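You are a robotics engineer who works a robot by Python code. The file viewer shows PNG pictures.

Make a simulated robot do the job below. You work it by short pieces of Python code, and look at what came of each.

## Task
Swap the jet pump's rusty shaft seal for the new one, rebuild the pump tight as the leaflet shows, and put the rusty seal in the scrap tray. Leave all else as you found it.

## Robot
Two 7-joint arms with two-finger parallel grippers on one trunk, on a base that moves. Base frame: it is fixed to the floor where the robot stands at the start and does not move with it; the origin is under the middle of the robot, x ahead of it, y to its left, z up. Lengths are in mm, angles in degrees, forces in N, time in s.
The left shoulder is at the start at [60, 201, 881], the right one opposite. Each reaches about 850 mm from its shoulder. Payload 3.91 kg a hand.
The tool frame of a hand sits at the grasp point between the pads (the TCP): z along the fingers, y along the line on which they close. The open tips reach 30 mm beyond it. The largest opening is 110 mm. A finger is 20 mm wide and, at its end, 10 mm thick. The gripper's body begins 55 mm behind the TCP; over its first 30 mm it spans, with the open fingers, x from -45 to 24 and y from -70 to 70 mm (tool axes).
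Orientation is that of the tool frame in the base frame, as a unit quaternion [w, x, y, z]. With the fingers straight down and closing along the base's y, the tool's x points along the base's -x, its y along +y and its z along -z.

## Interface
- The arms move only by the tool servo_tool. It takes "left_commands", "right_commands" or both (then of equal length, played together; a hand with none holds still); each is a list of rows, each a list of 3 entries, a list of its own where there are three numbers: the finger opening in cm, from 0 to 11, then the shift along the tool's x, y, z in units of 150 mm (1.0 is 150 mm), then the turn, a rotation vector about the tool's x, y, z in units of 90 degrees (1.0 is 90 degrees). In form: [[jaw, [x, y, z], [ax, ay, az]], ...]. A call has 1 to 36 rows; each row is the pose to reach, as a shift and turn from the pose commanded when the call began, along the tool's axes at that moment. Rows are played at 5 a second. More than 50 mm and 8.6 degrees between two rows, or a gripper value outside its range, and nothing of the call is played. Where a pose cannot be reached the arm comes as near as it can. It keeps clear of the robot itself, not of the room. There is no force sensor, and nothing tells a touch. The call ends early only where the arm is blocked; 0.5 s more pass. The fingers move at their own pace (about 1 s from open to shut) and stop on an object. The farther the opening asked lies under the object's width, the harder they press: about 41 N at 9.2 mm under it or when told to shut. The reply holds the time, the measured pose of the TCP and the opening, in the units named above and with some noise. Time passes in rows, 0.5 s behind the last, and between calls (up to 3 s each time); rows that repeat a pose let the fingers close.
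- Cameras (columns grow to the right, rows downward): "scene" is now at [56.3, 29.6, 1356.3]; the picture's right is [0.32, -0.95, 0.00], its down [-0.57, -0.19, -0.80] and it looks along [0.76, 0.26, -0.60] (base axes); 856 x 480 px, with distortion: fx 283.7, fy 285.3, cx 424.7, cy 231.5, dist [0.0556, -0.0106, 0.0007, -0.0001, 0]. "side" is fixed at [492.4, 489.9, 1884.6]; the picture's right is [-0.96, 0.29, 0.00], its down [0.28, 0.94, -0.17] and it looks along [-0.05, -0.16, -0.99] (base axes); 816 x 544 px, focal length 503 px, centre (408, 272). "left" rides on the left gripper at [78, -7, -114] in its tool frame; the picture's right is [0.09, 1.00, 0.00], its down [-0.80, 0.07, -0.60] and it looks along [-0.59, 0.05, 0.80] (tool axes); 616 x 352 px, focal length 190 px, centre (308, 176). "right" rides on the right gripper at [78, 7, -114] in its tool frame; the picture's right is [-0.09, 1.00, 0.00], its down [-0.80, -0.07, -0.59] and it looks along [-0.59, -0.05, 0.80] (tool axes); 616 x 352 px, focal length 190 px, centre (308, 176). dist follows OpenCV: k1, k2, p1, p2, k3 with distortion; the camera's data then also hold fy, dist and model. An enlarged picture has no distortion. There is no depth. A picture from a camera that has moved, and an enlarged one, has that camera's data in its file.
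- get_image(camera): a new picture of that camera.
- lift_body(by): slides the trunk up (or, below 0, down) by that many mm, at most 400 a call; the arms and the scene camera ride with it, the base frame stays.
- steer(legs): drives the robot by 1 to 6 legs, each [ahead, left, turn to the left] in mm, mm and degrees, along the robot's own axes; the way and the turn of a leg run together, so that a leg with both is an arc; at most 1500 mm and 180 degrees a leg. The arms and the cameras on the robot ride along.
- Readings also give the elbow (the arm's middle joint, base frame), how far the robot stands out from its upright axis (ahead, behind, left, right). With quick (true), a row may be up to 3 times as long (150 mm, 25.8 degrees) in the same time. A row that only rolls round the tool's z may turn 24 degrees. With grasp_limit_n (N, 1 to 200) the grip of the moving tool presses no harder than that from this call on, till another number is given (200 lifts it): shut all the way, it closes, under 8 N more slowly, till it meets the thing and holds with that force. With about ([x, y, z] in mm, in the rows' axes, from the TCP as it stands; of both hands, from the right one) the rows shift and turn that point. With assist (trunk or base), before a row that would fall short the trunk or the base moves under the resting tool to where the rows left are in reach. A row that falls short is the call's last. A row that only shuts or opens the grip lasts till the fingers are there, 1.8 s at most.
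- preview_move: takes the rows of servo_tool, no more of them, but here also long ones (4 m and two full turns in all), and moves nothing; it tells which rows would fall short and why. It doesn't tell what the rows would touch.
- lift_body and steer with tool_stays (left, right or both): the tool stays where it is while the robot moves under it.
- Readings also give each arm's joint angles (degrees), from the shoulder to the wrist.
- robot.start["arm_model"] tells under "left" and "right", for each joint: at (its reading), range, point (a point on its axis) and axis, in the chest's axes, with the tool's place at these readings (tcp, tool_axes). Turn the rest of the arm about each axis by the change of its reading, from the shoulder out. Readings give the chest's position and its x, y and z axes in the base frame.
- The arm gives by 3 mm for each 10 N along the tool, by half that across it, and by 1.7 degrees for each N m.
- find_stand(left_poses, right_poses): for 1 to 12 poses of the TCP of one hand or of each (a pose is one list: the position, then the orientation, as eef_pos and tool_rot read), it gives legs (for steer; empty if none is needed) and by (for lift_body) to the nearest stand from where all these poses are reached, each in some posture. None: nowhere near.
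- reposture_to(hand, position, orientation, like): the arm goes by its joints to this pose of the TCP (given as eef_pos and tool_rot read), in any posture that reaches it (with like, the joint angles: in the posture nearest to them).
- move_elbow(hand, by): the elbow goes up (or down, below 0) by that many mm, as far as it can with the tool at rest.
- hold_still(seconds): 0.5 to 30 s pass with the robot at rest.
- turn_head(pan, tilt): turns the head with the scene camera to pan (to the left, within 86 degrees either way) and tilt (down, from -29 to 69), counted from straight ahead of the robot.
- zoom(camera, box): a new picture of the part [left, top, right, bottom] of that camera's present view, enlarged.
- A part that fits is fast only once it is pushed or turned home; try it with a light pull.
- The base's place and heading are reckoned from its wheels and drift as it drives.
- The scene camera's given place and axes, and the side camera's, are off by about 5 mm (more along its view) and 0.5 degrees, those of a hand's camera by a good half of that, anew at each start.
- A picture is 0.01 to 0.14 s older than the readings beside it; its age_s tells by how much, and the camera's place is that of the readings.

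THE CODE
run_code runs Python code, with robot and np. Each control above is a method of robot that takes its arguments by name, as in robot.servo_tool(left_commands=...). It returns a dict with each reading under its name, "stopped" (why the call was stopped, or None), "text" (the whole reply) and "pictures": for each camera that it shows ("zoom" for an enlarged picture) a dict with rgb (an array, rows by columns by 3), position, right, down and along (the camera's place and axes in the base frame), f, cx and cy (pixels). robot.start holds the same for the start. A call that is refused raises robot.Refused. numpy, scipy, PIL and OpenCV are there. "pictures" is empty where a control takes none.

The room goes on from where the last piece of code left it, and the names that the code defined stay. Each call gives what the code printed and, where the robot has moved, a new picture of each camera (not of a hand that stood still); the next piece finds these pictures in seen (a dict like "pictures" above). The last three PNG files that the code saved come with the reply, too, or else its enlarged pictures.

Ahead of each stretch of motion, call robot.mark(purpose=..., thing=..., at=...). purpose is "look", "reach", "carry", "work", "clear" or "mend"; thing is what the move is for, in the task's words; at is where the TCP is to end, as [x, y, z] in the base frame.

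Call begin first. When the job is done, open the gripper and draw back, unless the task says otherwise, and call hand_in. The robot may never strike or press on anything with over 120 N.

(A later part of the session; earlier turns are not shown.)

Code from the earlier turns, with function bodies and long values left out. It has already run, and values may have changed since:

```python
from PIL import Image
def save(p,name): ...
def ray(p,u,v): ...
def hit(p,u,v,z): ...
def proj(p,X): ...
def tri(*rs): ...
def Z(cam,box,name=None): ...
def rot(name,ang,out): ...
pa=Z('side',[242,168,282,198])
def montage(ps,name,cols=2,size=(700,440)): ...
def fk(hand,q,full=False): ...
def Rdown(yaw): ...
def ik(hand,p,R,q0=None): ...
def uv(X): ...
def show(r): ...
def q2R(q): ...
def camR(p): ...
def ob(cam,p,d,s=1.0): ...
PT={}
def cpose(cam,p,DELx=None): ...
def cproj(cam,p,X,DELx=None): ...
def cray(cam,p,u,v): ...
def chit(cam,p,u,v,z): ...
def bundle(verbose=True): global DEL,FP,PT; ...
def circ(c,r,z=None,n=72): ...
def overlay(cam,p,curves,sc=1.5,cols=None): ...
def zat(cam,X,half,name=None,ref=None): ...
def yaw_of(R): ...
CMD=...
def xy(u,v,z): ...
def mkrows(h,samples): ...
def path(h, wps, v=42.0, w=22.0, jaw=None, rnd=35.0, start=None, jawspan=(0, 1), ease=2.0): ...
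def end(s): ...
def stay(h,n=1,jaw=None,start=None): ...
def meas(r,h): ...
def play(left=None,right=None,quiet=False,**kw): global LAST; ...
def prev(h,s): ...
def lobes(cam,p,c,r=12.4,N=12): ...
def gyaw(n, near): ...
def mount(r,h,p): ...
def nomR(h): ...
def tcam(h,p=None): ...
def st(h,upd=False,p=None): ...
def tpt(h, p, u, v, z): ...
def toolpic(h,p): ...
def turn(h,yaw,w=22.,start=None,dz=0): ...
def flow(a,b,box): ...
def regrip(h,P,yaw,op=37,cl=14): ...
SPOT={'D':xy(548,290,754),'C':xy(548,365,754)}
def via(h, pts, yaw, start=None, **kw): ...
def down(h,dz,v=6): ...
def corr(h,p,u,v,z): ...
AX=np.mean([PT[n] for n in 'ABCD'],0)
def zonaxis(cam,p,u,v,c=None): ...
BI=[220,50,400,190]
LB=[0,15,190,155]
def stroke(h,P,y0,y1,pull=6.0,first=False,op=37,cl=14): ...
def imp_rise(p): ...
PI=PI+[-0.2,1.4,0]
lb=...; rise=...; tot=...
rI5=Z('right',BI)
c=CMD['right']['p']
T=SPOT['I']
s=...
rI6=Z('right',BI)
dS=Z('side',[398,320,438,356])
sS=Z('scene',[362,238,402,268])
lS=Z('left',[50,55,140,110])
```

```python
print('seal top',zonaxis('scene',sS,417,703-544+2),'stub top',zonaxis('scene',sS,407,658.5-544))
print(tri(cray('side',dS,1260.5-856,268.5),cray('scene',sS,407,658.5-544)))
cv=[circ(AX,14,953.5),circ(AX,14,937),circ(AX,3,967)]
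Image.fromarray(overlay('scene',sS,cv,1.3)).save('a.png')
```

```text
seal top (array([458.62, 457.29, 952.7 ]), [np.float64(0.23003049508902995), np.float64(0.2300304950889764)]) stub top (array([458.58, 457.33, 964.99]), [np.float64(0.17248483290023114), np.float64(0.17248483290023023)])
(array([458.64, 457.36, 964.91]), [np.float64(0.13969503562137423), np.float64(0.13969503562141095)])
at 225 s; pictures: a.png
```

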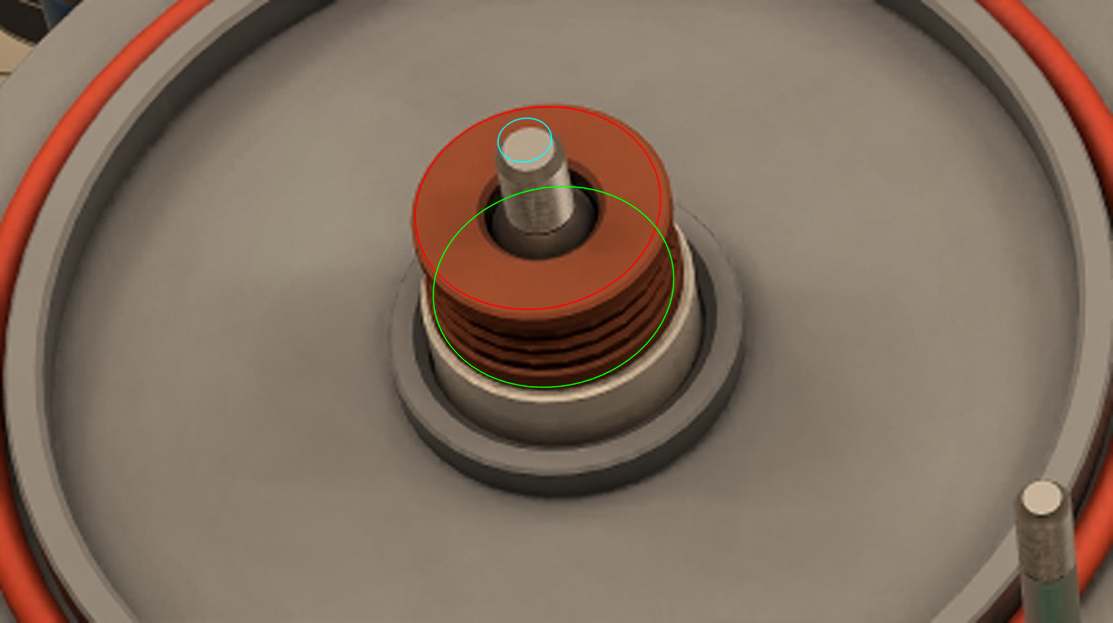

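```python
short=down('right',23.5,v=7)
rI7=Z('right',BI); sc=Z('scene',[495,250,565,305]); montage([rI7,sc],'a.png')
```

```text
down right t=226.8 asked 23.5 went 22.7 cmdz 778.5 err [-0.96 -0.21  0.7 ] jaw 33.0
a.png tile 856 479
at 227 s; pictures: scene, right, side, a.png
```

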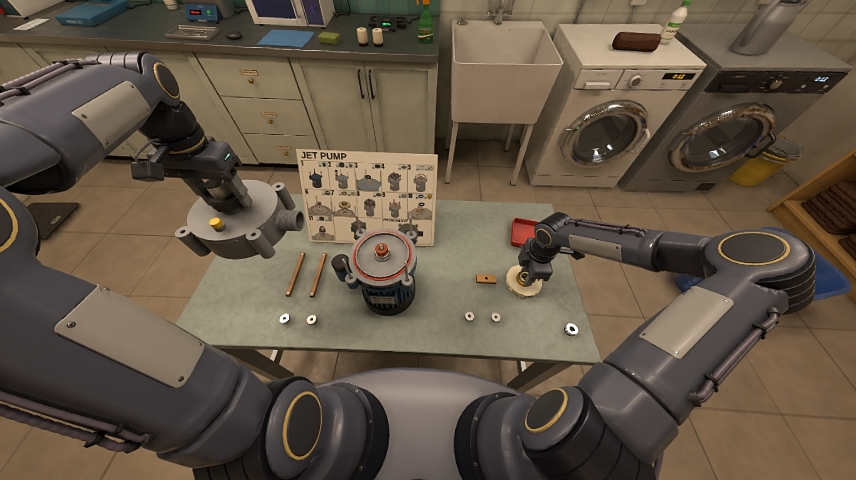

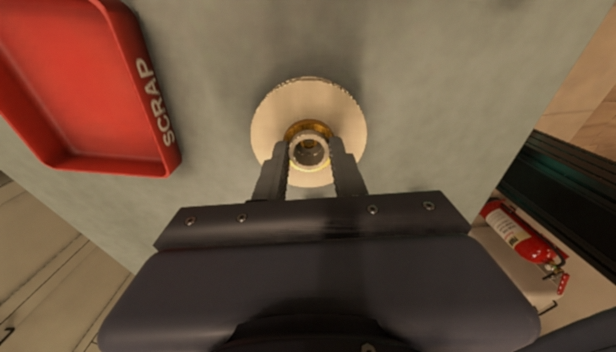

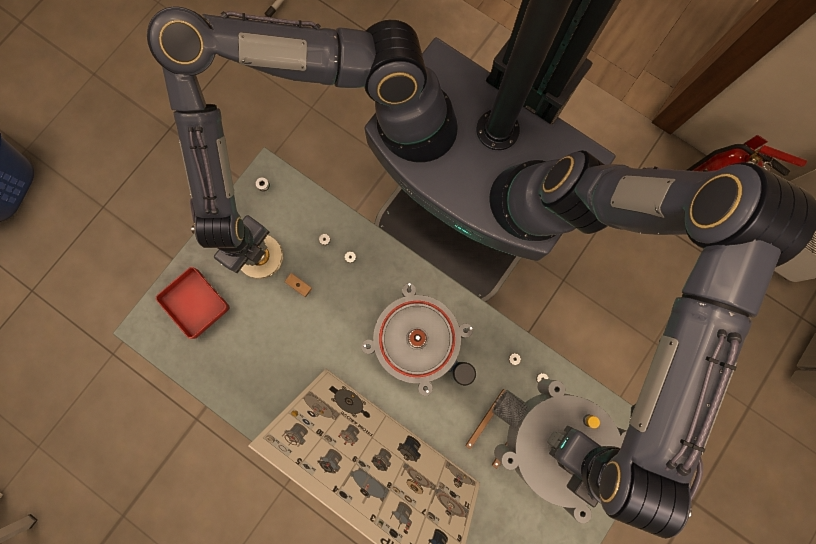

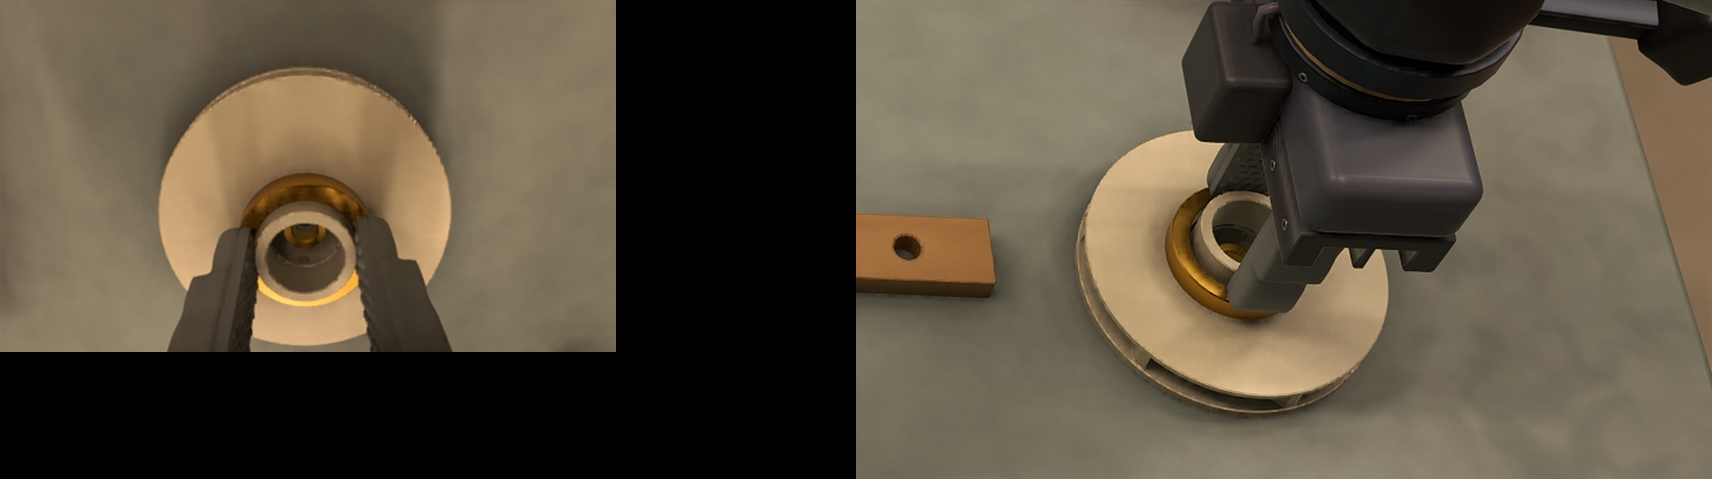

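```python
SPOT['I'][2]=779.0
robot.mark(purpose='clear',thing='impeller',at=list(SPOT['I']))
r=play(right=[(SPOT['I'],90,46)]); rI8=Z('right',BI)
PS=np.r_[PI[:2]+[0.3,-0.3],971.5]
robot.mark(purpose='reach',thing='rusty shaft seal',at=list(PS))
s=via('right',[SPOT['I']+[0,0,80],xy(665,-160,1065),PS+[0,0,92],PS+[0,0,28]],90,rnd=60); print(len(s))
r=play(right=s); BS=[250,105,366,185]; rS1=Z('right',BS)
hz=CMD['right']['p'][2]
montage([rI8,overlay('right',toolpic('right',rS1),[circ([0,0,hz-952.5],14.5),circ([0,0,hz-965],2.9)],1.5)],'a.png')
```

```text
t=227.5 right cmd [745.26 162.21 779.  ] yaw 90.0 | err [-0.56 -0.31  0.2 ] dyaw 0.02 tilt [-0.36 -0.2 ] jaw 46.0 j7 -53.4 chestz 1061.9
17
t=232.0 right cmd [458.23 457.57 999.5 ] yaw 90.0 | err [ 0.87 -0.37 -1.3 ] dyaw 0.17 tilt [-0.1 -0.2] jaw 46.0 j7 -14.8 chestz 1064.6
a.png tile 924 528
at 232 s; pictures: scene, right, side, a.png
```

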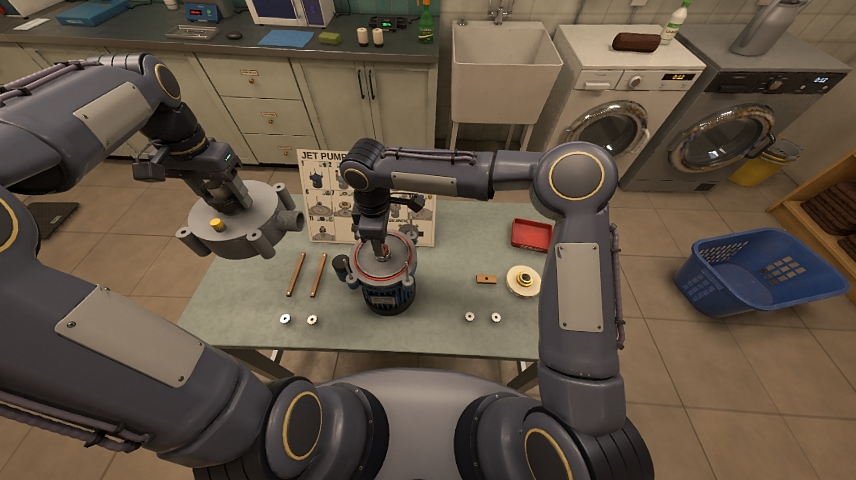

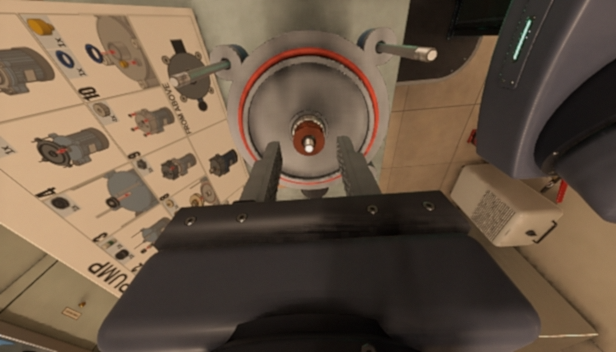

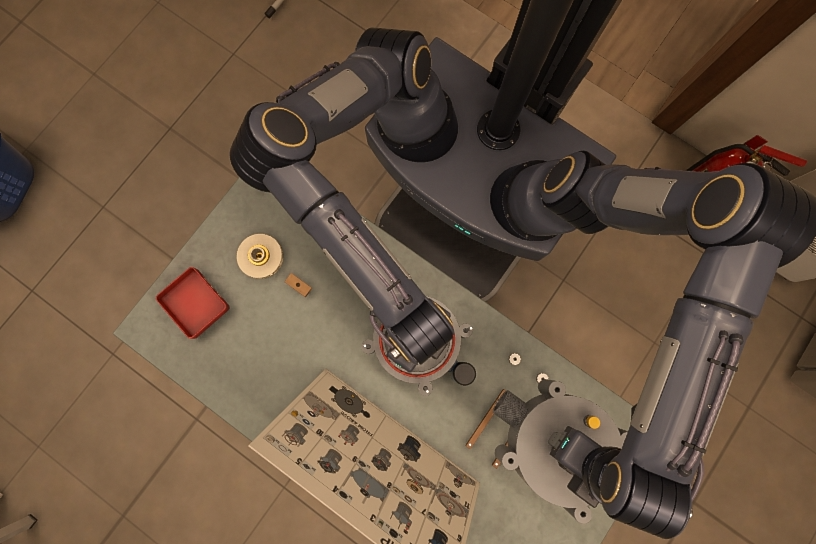

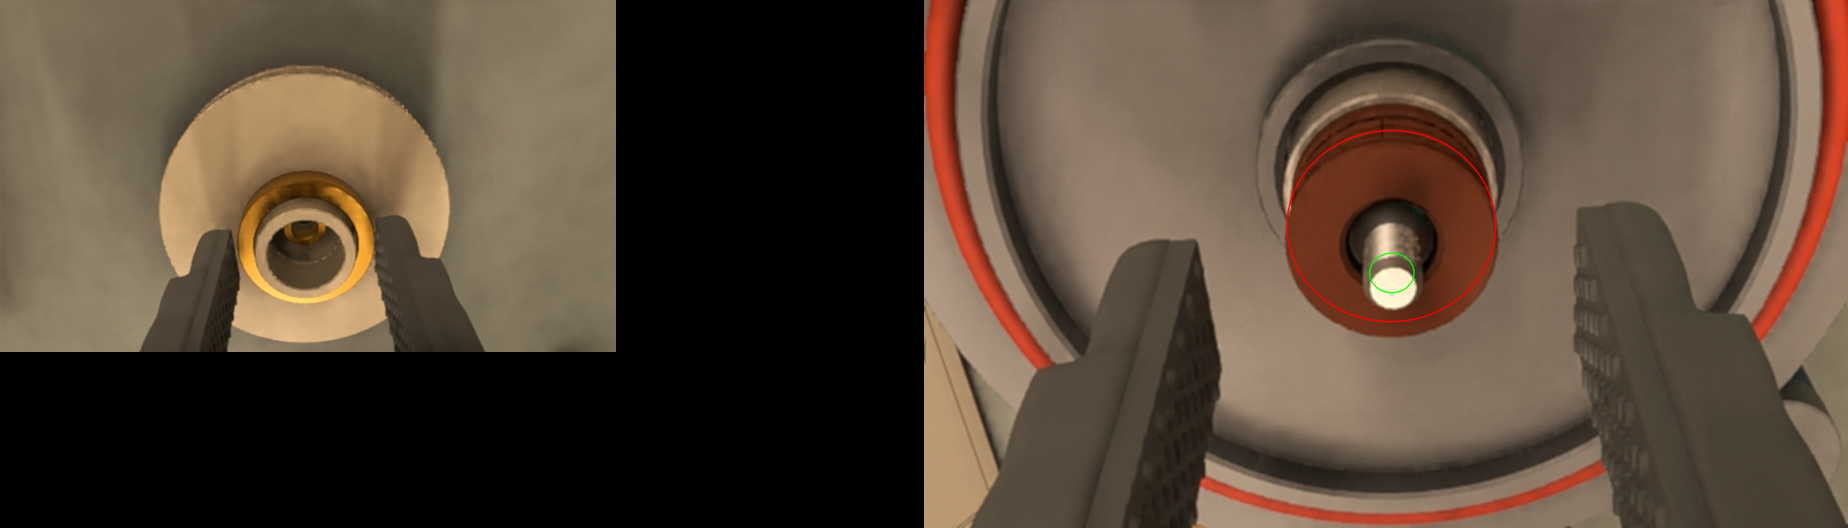

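```python
PS=PS+[-0.8,1.05,0]
s=path('right',[(PS,90)],v=12,ease=1.0); s+=stay('right',1,jaw=16,start=end(s))
r=play(right=s); BG=[250,115,366,195]; rS2=Z('right',BG); lS2=Z('left',[30,45,140,115])
robot.mark(purpose='work',thing='rusty shaft seal',at=list(PS+[0,0,34]))
z0=r['right_eef_pos'][2]
r=play(right=path('right',[(PS+[0,0,34],90)],v=8)); print('rise',r['right_eef_pos'][2]-z0)
rS3=Z('right',BG); lS3=Z('left',[30,45,140,115])
montage([overlay('right',toolpic('right',rS2),[circ([0,0,18.5],14.5),circ([0,0,6],2.9)],1),rS3,lS2,lS3],'a.png')
```

```text
t=234.1 right cmd [457.43 458.62 971.5 ] yaw 90.0 | err [ 0.17  0.88 -0.1 ] dyaw 0.17 tilt [-0.05 -0.36] jaw 27.7 j7 -13.8 chestz 1064.5
t=235.7 right cmd [ 457.43  458.62 1005.5 ] yaw 90.0 | err [ 1.07 -0.52 -1.1 ] dyaw 0.17 tilt [-0.05 -0.36] jaw 27.7 j7 -15.2 chestz 1064.5
rise 33.0
a.png tile 616 352
at 236 s; pictures: scene, right, side, a.png
```

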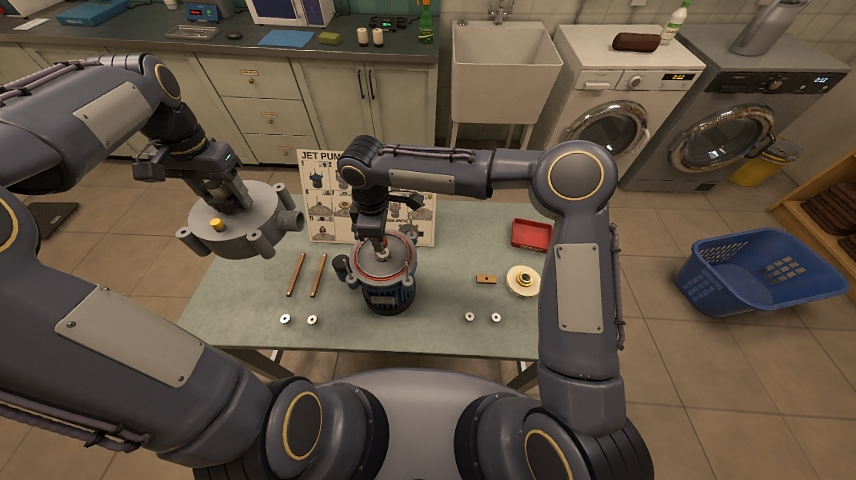

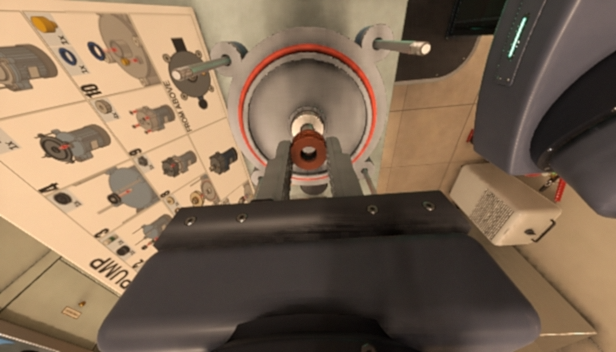

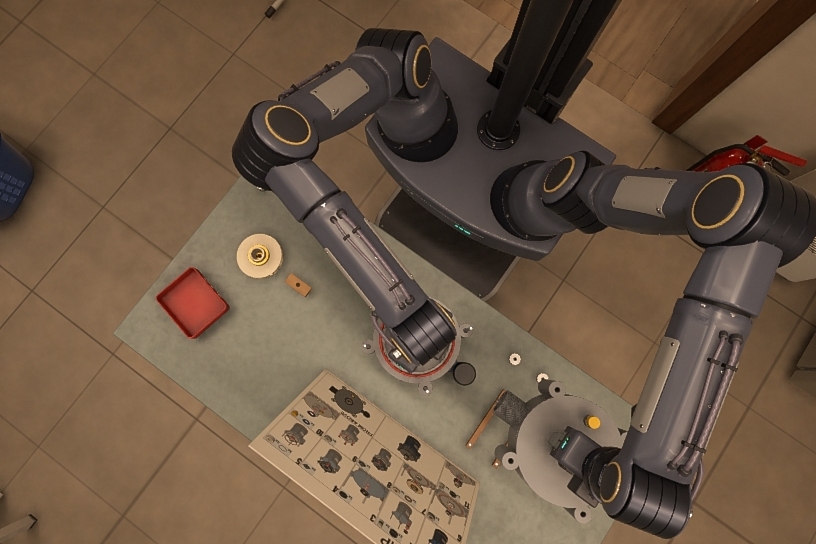

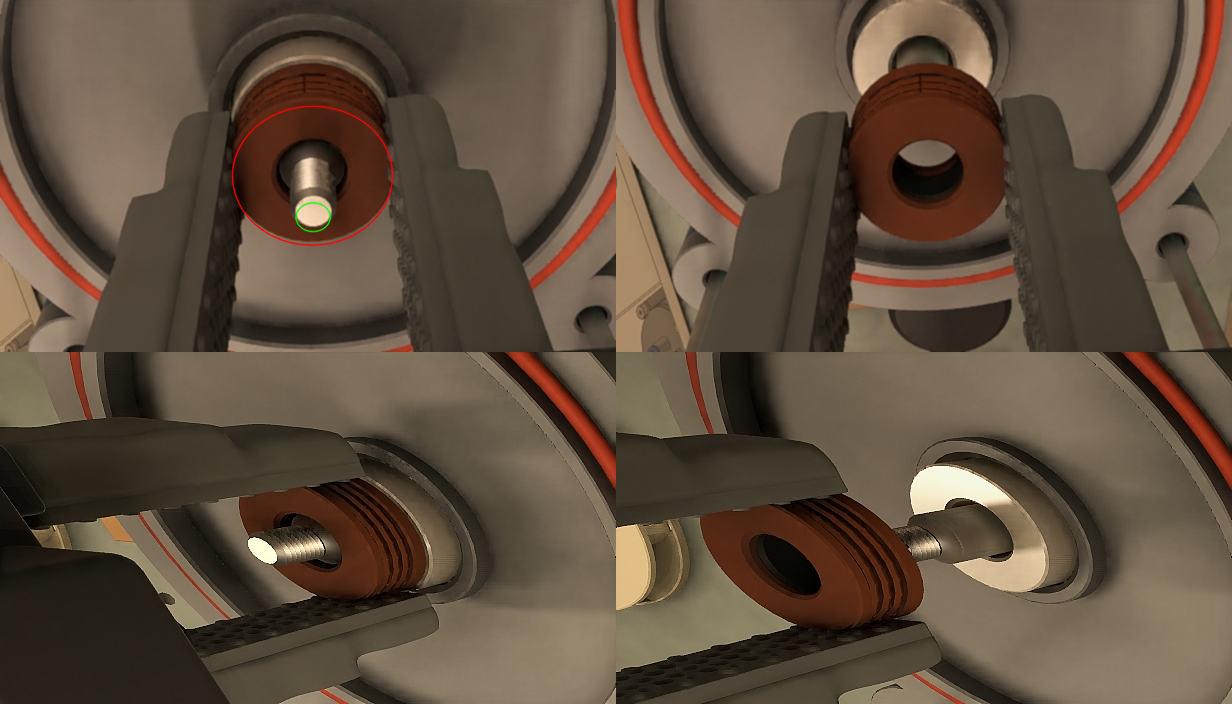

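```python
dT=Z('side',[140,255,245,350]); sT=Z('scene',[500,210,565,260])
montage([dT,sT],'a.png')
for nm,w in {'c':(193,302),'1':(192,268),'2':(229,305),'3':(193,339),'4':(156,297)}.items(): print(nm,uv(chit('side',seen['side'],*w,745)))
```

```text
a.png tile 856 544
c [ 861.29 -375.88  745.  ]
1 [ 802.4  -427.24  745.  ]
2 [ 819.62 -305.56  745.  ]
3 [ 925.31 -323.25  745.  ]
4 [ 900.86 -451.09  745.  ]
at 236 s; pictures: a.png
```

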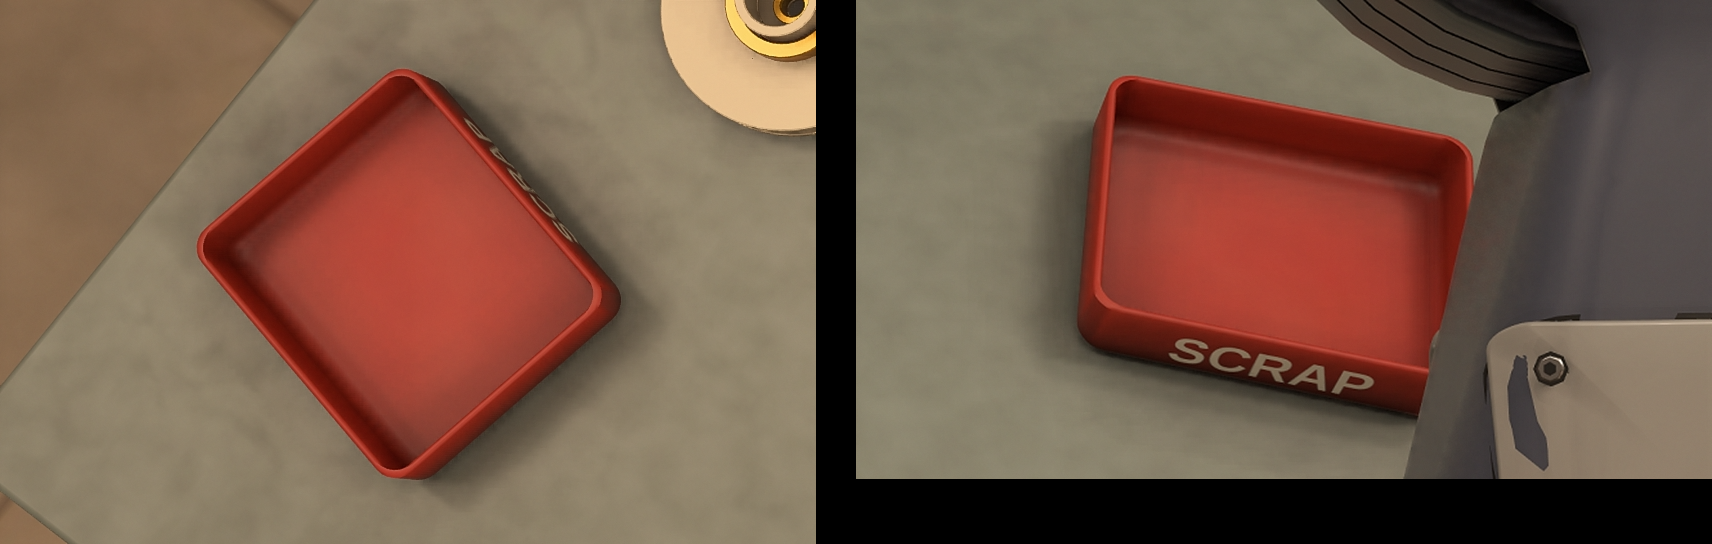

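```python
T=xy(860,-376,759)
robot.mark(purpose='carry',thing='rusty shaft seal to the scrap tray',at=list(T))
c=CMD['right']['p']
s=via('right',[np.r_[c[:2],1068],xy(690,-110,1068),xy(850,-365,900),T+[0,0,50],T+[0,0,10]],80,rnd=45)
pv=prev('right',s+[(T-[0,0,3],80,16)]); print(len(s),pv)
if 'every row' in pv:
    r=play(right=s); short=down('right',12.5)
    rS4=Z('right',[200,70,416,195],'a.png')
```

```text
19 every row is in reach
t=240.0 right cmd [911.18 225.23 769.  ] yaw 80.0 | err [-1.48 -0.33  0.1 ] dyaw 0.07 tilt [ 0.2  -0.12] jaw 27.7 j7 -73.1 chestz 1064.6
down right t=241.4 asked 12.5 went 12.4 cmdz 756.5 err [-0.08 -0.03  0.2 ] jaw 27.7
at 241 s; pictures: scene, right, side, a.png
```

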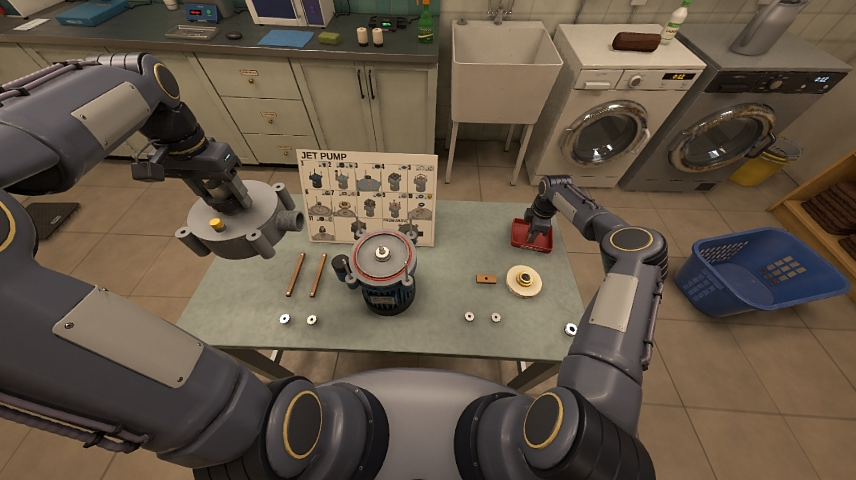

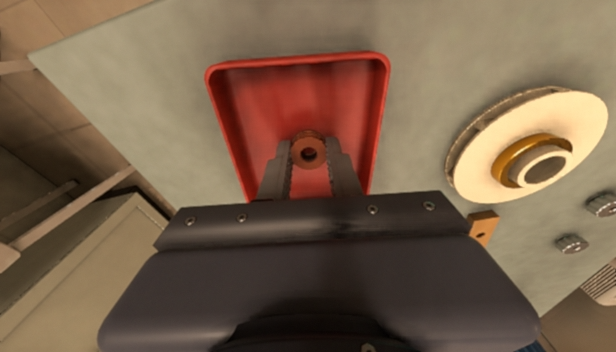

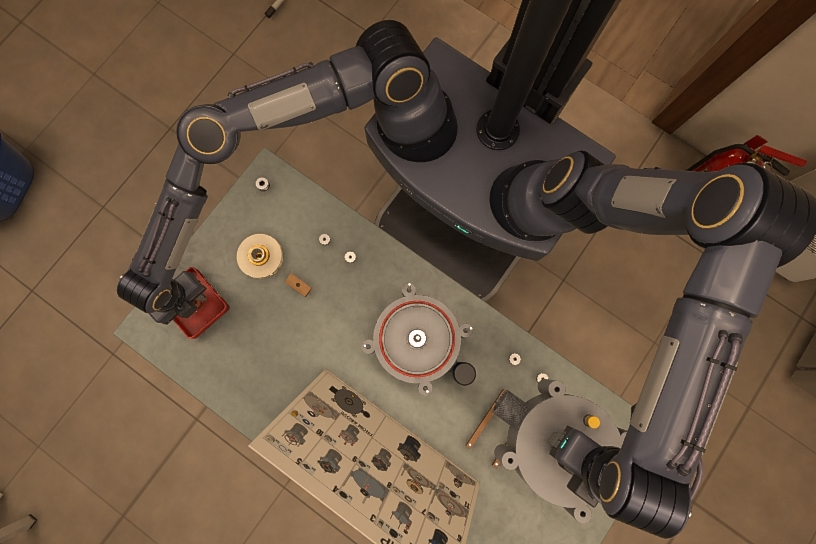

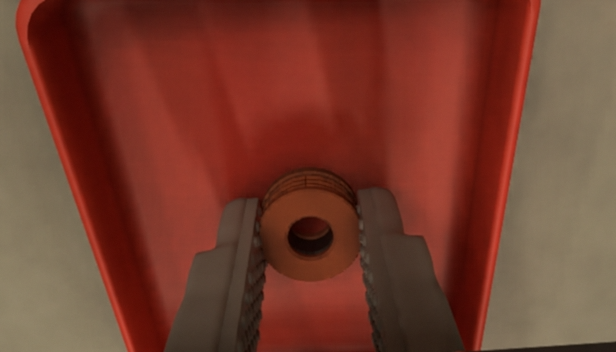

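```python
short=down('right',2.5)
robot.mark(purpose='clear',thing='rusty shaft seal',at=list(CMD['right']['p']))
r=play(right=[(CMD['right']['p']+[0,0,max(0,short-0.5)],80,44)]); rS5=Z('right',BG)
PN=np.r_[chit('side',pa,405,277,736.0)[:2],754.5]; print(PN,PT['S'])
robot.mark(purpose='reach',thing='new shaft seal',at=list(PN))
c=CMD['right']['p']
s=via('right',[c+[0,0,85],PN+[0,0,85],PN+[0,0,26]],90,rnd=45)
pv=prev('right',s+[(PN,90,44)]); print(len(s),pv)
r=play(right=s); rN1=Z('right',BS); hz=CMD['right']['p'][2]
montage([rS5,overlay('right',toolpic('right',rN1),[circ([0,0,hz-736.0],14.5),circ([0,0,hz-736],7)],1.5)],'a.png')
```

```text
down right t=241.8 asked 2.5 went 0.1 cmdz 754.0 err [0.02 0.07 2.6 ] jaw 27.7
t=242.8 right cmd [911.18 225.23 755.9 ] yaw 80.0 | err [-0.18 -1.23  0.7 ] dyaw 0.00 tilt [ 0.08 -0.32] jaw 43.4 j7 -73.7 chestz 1062.6
[696.29  -3.1  754.5 ] [696.41  -3.42 735.05]
12 every row is in reach
t=245.5 right cmd [696.29  -3.1  780.5 ] yaw 90.0 | err [-0.39  0.2  -0.8 ] dyaw 0.17 tilt [-0.15  0.2 ] jaw 43.4 j7 -63.8 chestz 1064.2
a.png tile 924 528
at 246 s; pictures: scene, right, side, a.png
```

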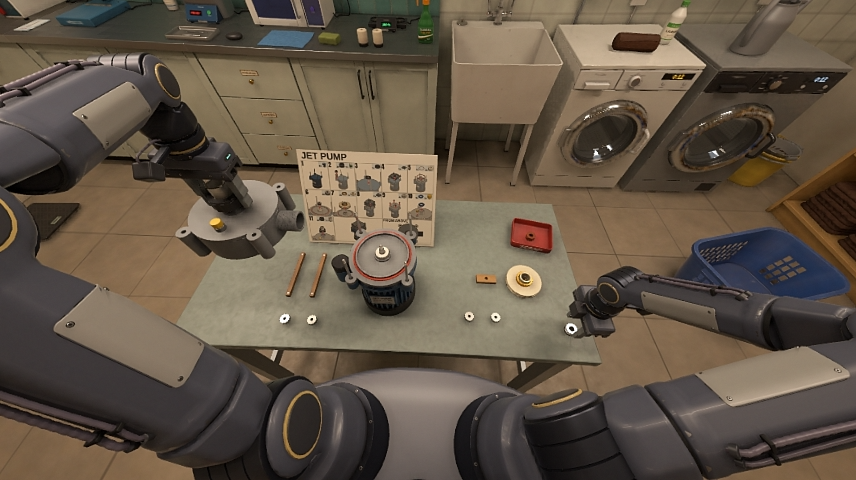

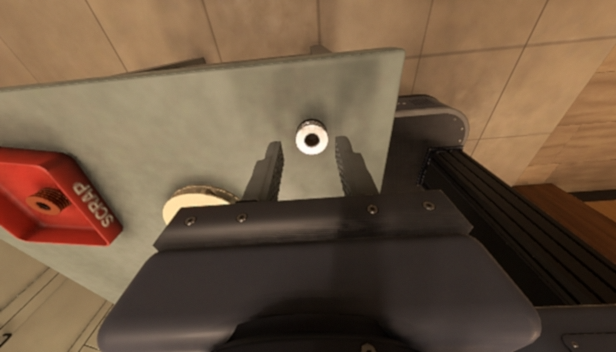

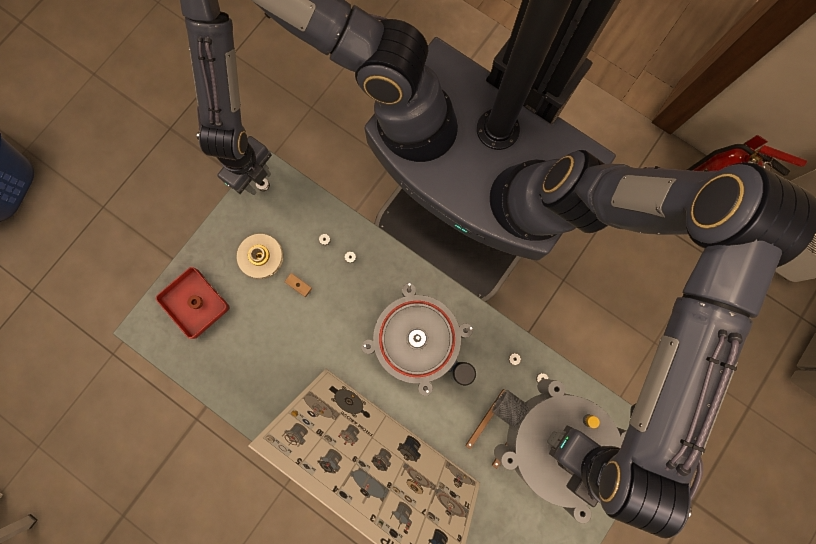

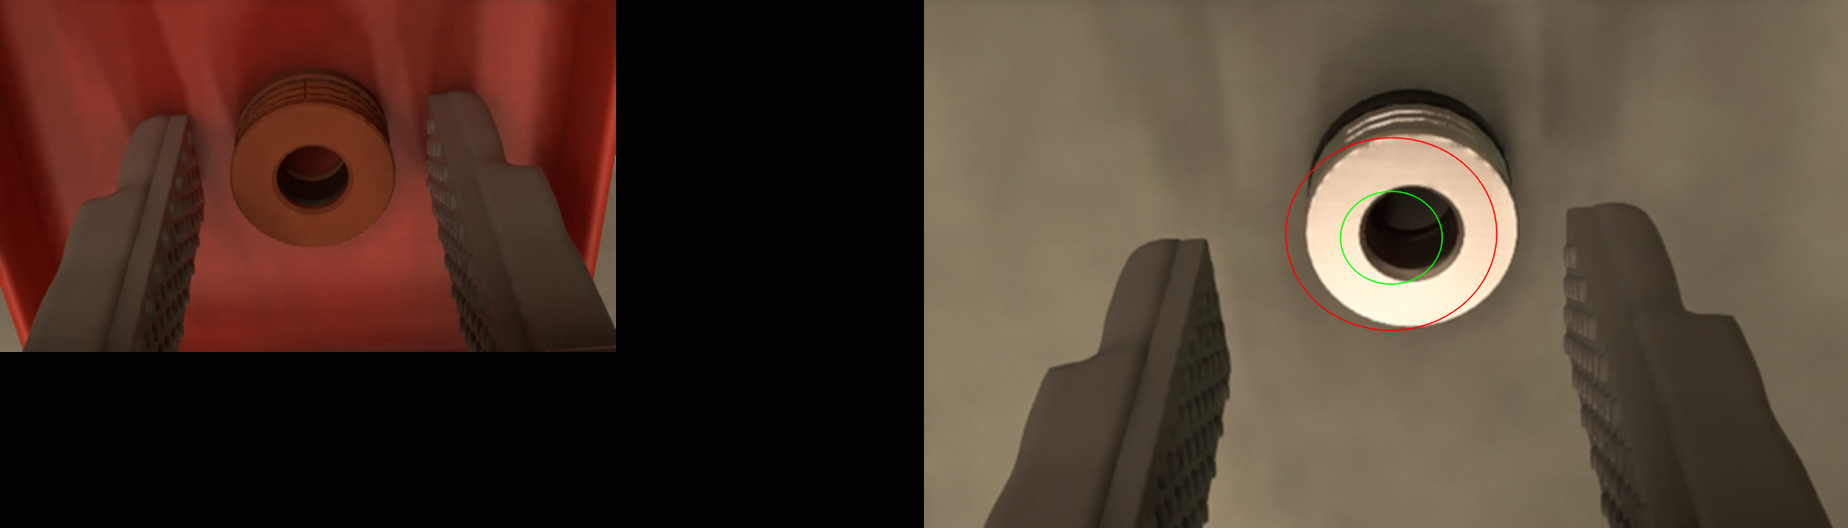

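```python
d=corr('right',rN1,(1412-924)/1.5,234.5/1.5,hz-0.5-736.0)
PN=PN+d
s=path('right',[(PN,90)],v=12,ease=1.0); s+=stay('right',1,jaw=16,start=end(s))
r=play(right=s); rN2=Z('right',BG)
montage([overlay('right',toolpic('right',rN2),[circ([0,0,18.5],14.5),circ([0,0,18.5],7)],1.4),overlay('right',toolpic('right',rS3),[circ([0,0,18.5],14.5),circ([0,0,18.5],7)],1.4)],'a.png')
```

```text
tool [ 0.54  2.98 44.  ] base [-2.07 -2.22  0.  ]
t=247.2 right cmd [694.22  -5.31 754.5 ] yaw 90.0 | err [-1.22 -0.59  0.2 ] dyaw 0.02 tilt [-0.2  0.1] jaw 28.6 j7 -60.7 chestz 1064.2
a.png tile 862 493
at 247 s; pictures: scene, right, side, a.png
```

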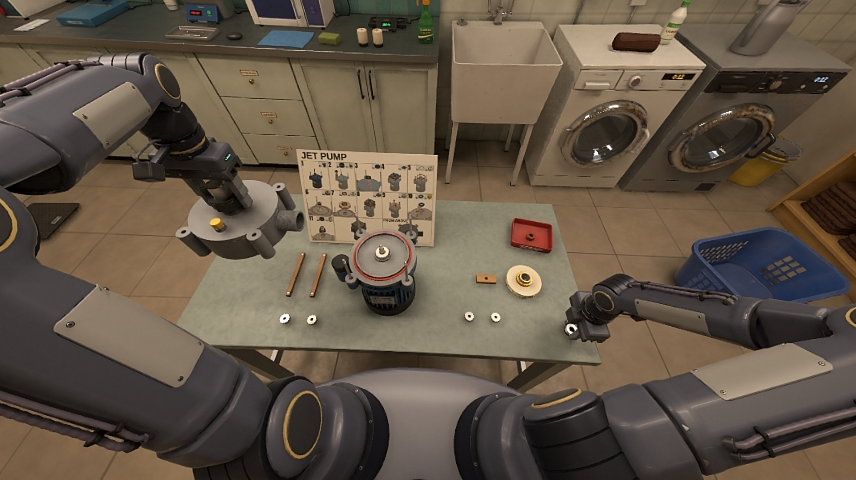

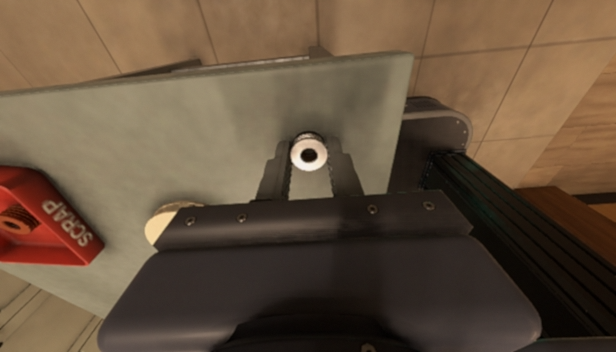

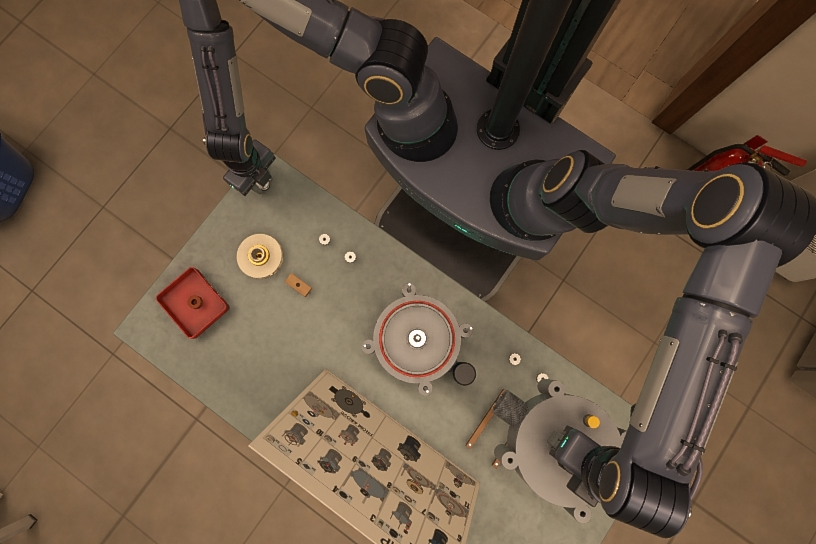

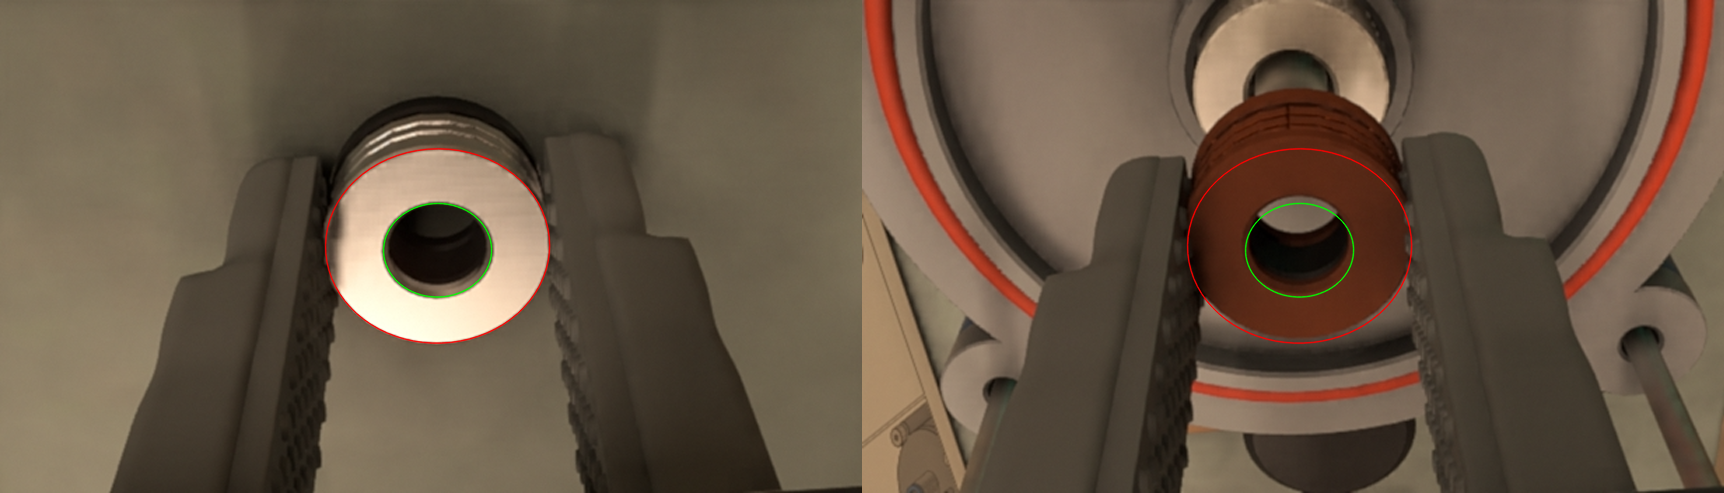

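```python
PS2=PS+[0.45,-0.6,0]
robot.mark(purpose='carry',thing='new shaft seal',at=list(PS2))
c=CMD['right']['p']
s=via('right',[c+[0,0,90],xy(620,-190,1065),PS2+[0,0,97],PS2+[0,0,34]],90,rnd=55); print(len(s))
r=play(right=s); rN3=Z('right',BG); lN3=Z('left',[30,45,140,115])
print(flow(rS3,rN3,(230,5,390,50)))
montage([rN3,rS3,lN3,lS3],'a.png')
```

```text
20
t=252.0 right cmd [ 457.88  458.02 1005.5 ] yaw 90.0 | err [ 1.12  1.08 -1.5 ] dyaw 0.02 tilt [-0.05 -0.1 ] jaw 28.6 j7 -15.2 chestz 1062.8
(array([5.71, 2.99], dtype=float32), 0.99)
a.png tile 616 352
at 252 s; pictures: scene, right, side, a.png
```

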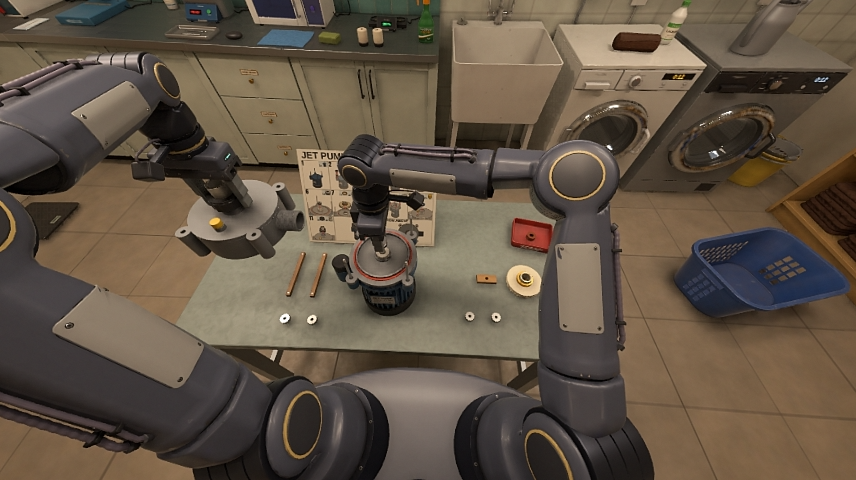

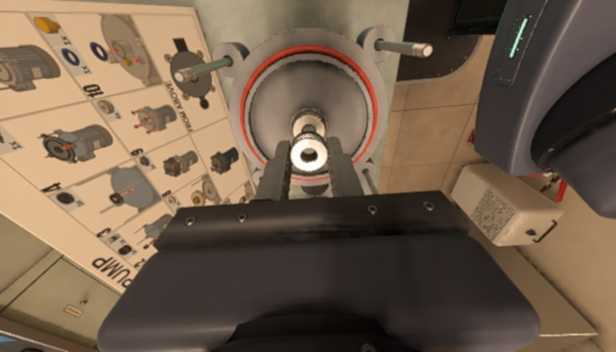

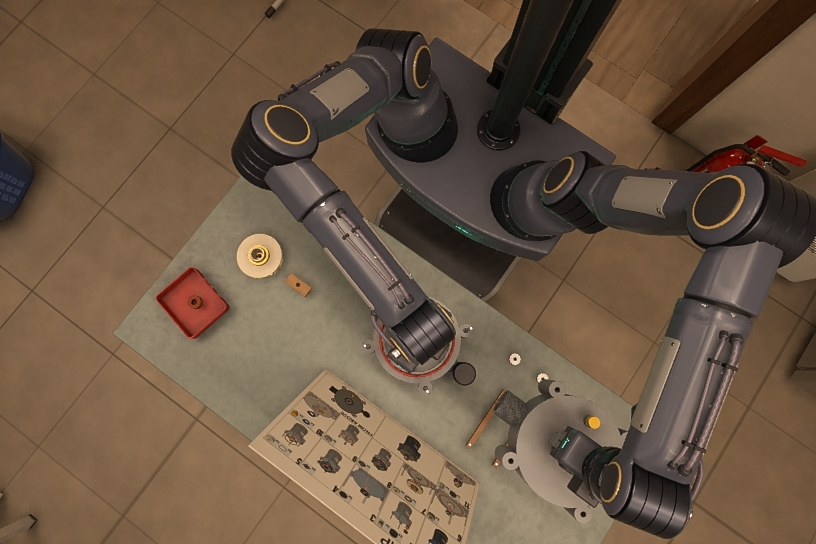

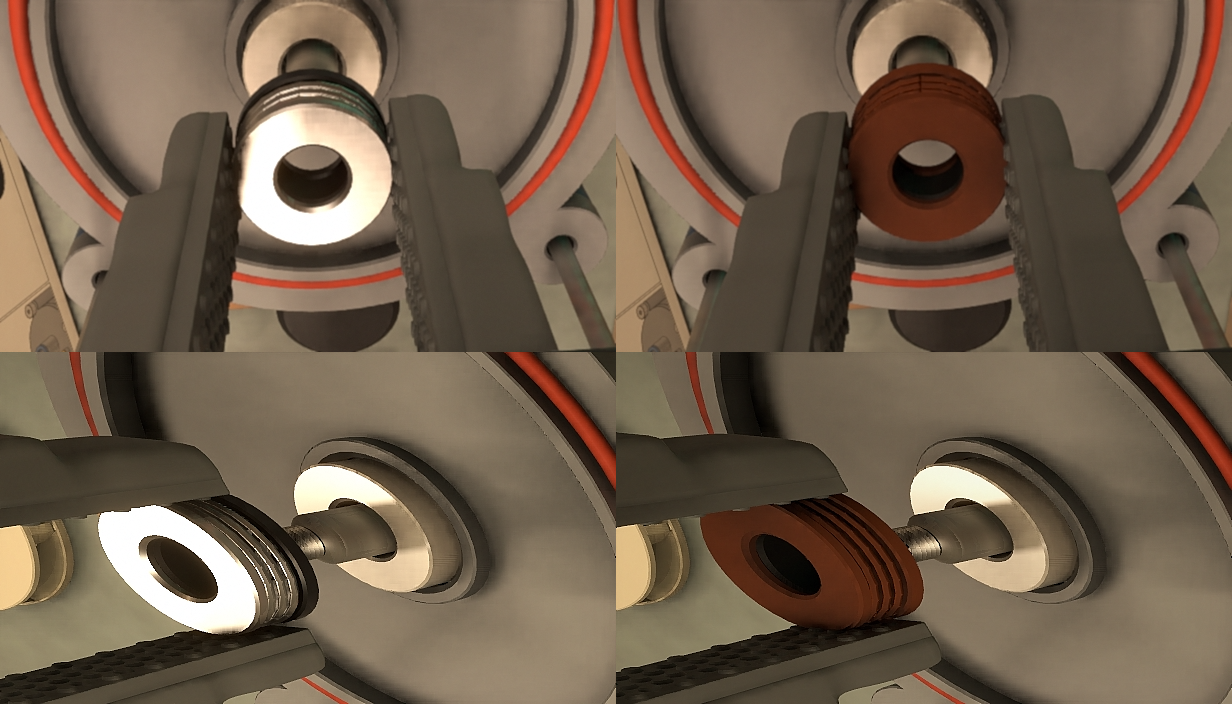

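```python
CMDp=PS2+[-0.25,-0.2,0]
robot.mark(purpose='work',thing='new shaft seal',at=list(CMDp))
z0=LAST['right_eef_pos'][2]
r=play(right=path('right',[(CMDp-[0,0,4],90)],v=6)); print('went',z0-r['right_eef_pos'][2])
rN4=Z('right',BG); lN4=Z('left',[30,45,140,115])
montage([rN4,rS2,lN4,lS2],'a.png')
```

```text
t=253.9 right cmd [457.63 457.82 967.5 ] yaw 90.0 | err [ 0.87 -0.82  5.1 ] dyaw 0.02 tilt [-0.15 -0.05] jaw 28.6 j7 -14.1 chestz 1063.4
went 31.399999999999977
a.png tile 616 352
at 254 s; pictures: scene, right, side, a.png
```

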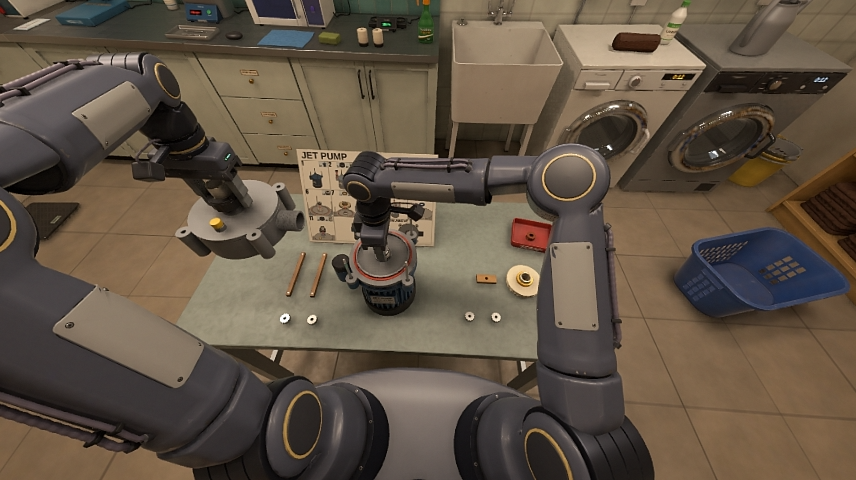

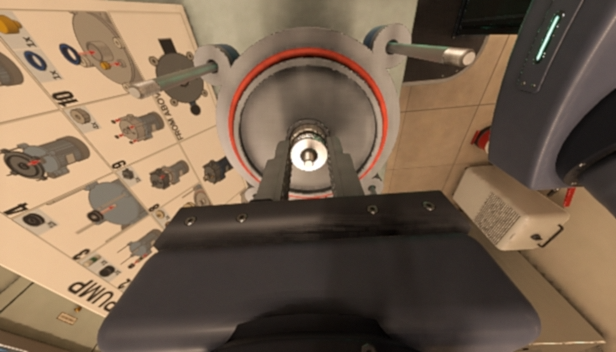

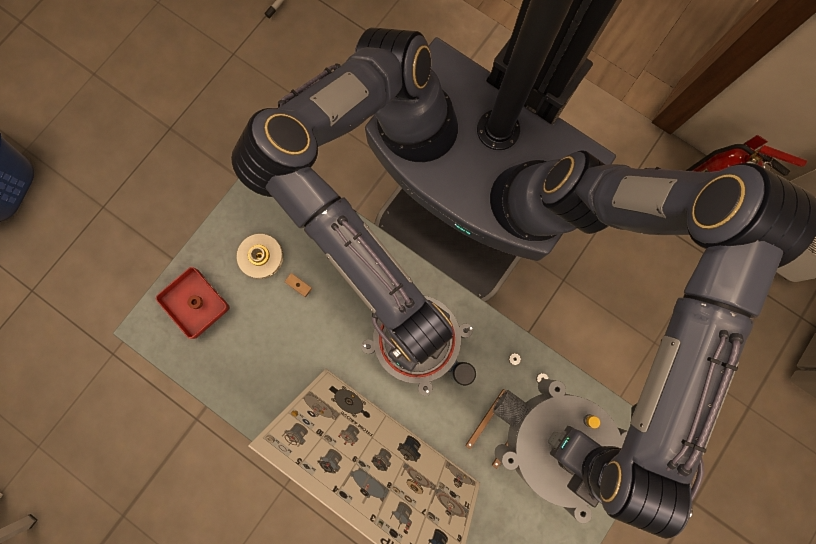

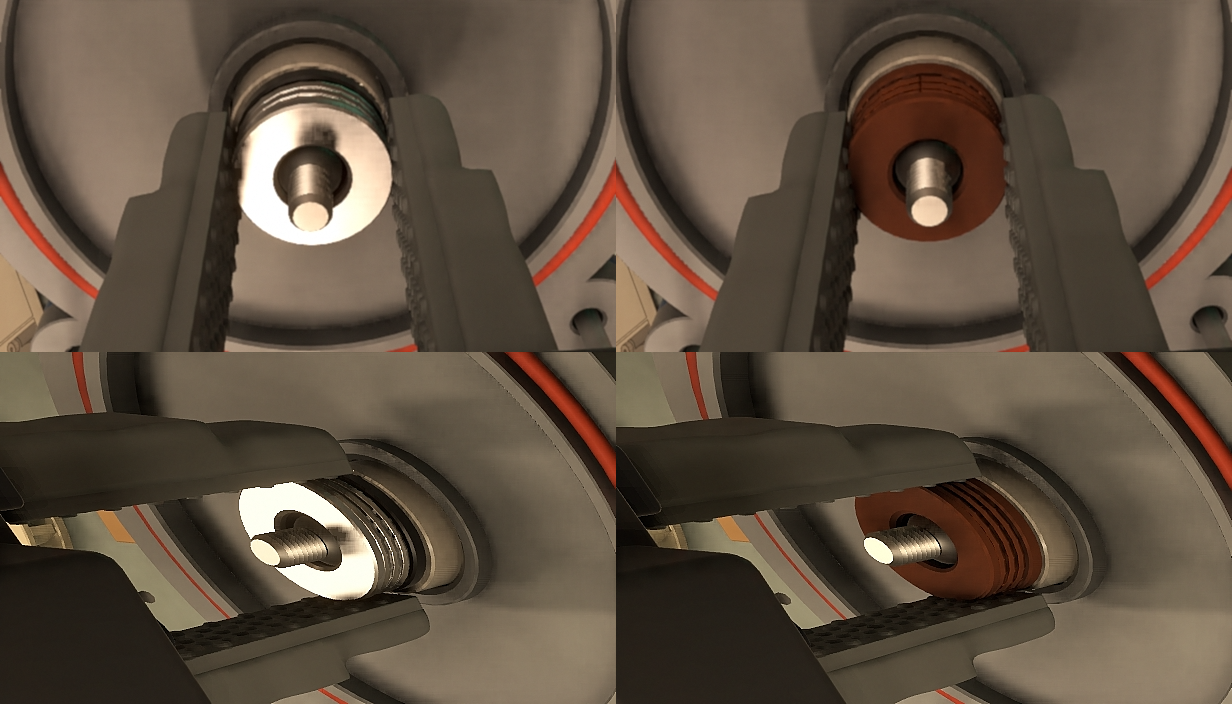

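```python
robot.mark(purpose='clear',thing='new shaft seal',at=list(CMDp+[0,0,1]))
r=play(right=[(CMDp+[0,0,.5],90,16),(CMDp+[0,0,.5],90,46)])
SPOT['I'][2]=778.8
robot.mark(purpose='reach',thing='impeller',at=list(SPOT['I']))
s=via('right',[CMDp+[0,0,95],xy(665,-160,1065),SPOT['I']+[0,0,80],SPOT['I']+[0,0,14]],90,rnd=55)
s+=path('right',[(SPOT['I'],90)],v=8,ease=1,start=end(s))
r=play(right=s); rI9=Z('right',BI)
dS2=Z('side',[398,320,438,356]); sS2=Z('scene',[362,238,402,268]); lS_2=Z('left',[50,55,140,110])
montage([np.hstack([rI9['rgb'][:,100:516],rI8['rgb'][:,100:516]]),dS2,overlay('scene',sS2,[circ(AX,14.5,952.5)],1),overlay('left',lS_2,[],1.35)],'a.png')
print(flow(rI8,rI9,(255,165,355,310)))
```

```text
t=254.6 right cmd [457.63 457.82 972.  ] yaw 90.0 | err [ 1.07 -0.52  0.3 ] dyaw 0.12 tilt [-0.15 -0.31] jaw 46.0 j7 -14.2 chestz 1063.6
t=259.7 right cmd [745.26 162.21 778.8 ] yaw 90.0 | err [ 0.74  0.59 -0.6 ] dyaw 0.12 tilt [-0.05 -0.1 ] jaw 46.0 j7 -53.4 chestz 1063.4
a.png tile 856 544
(array([3.39, 1.92], dtype=float32), 0.99)
at 260 s; pictures: scene, right, side, a.png
```

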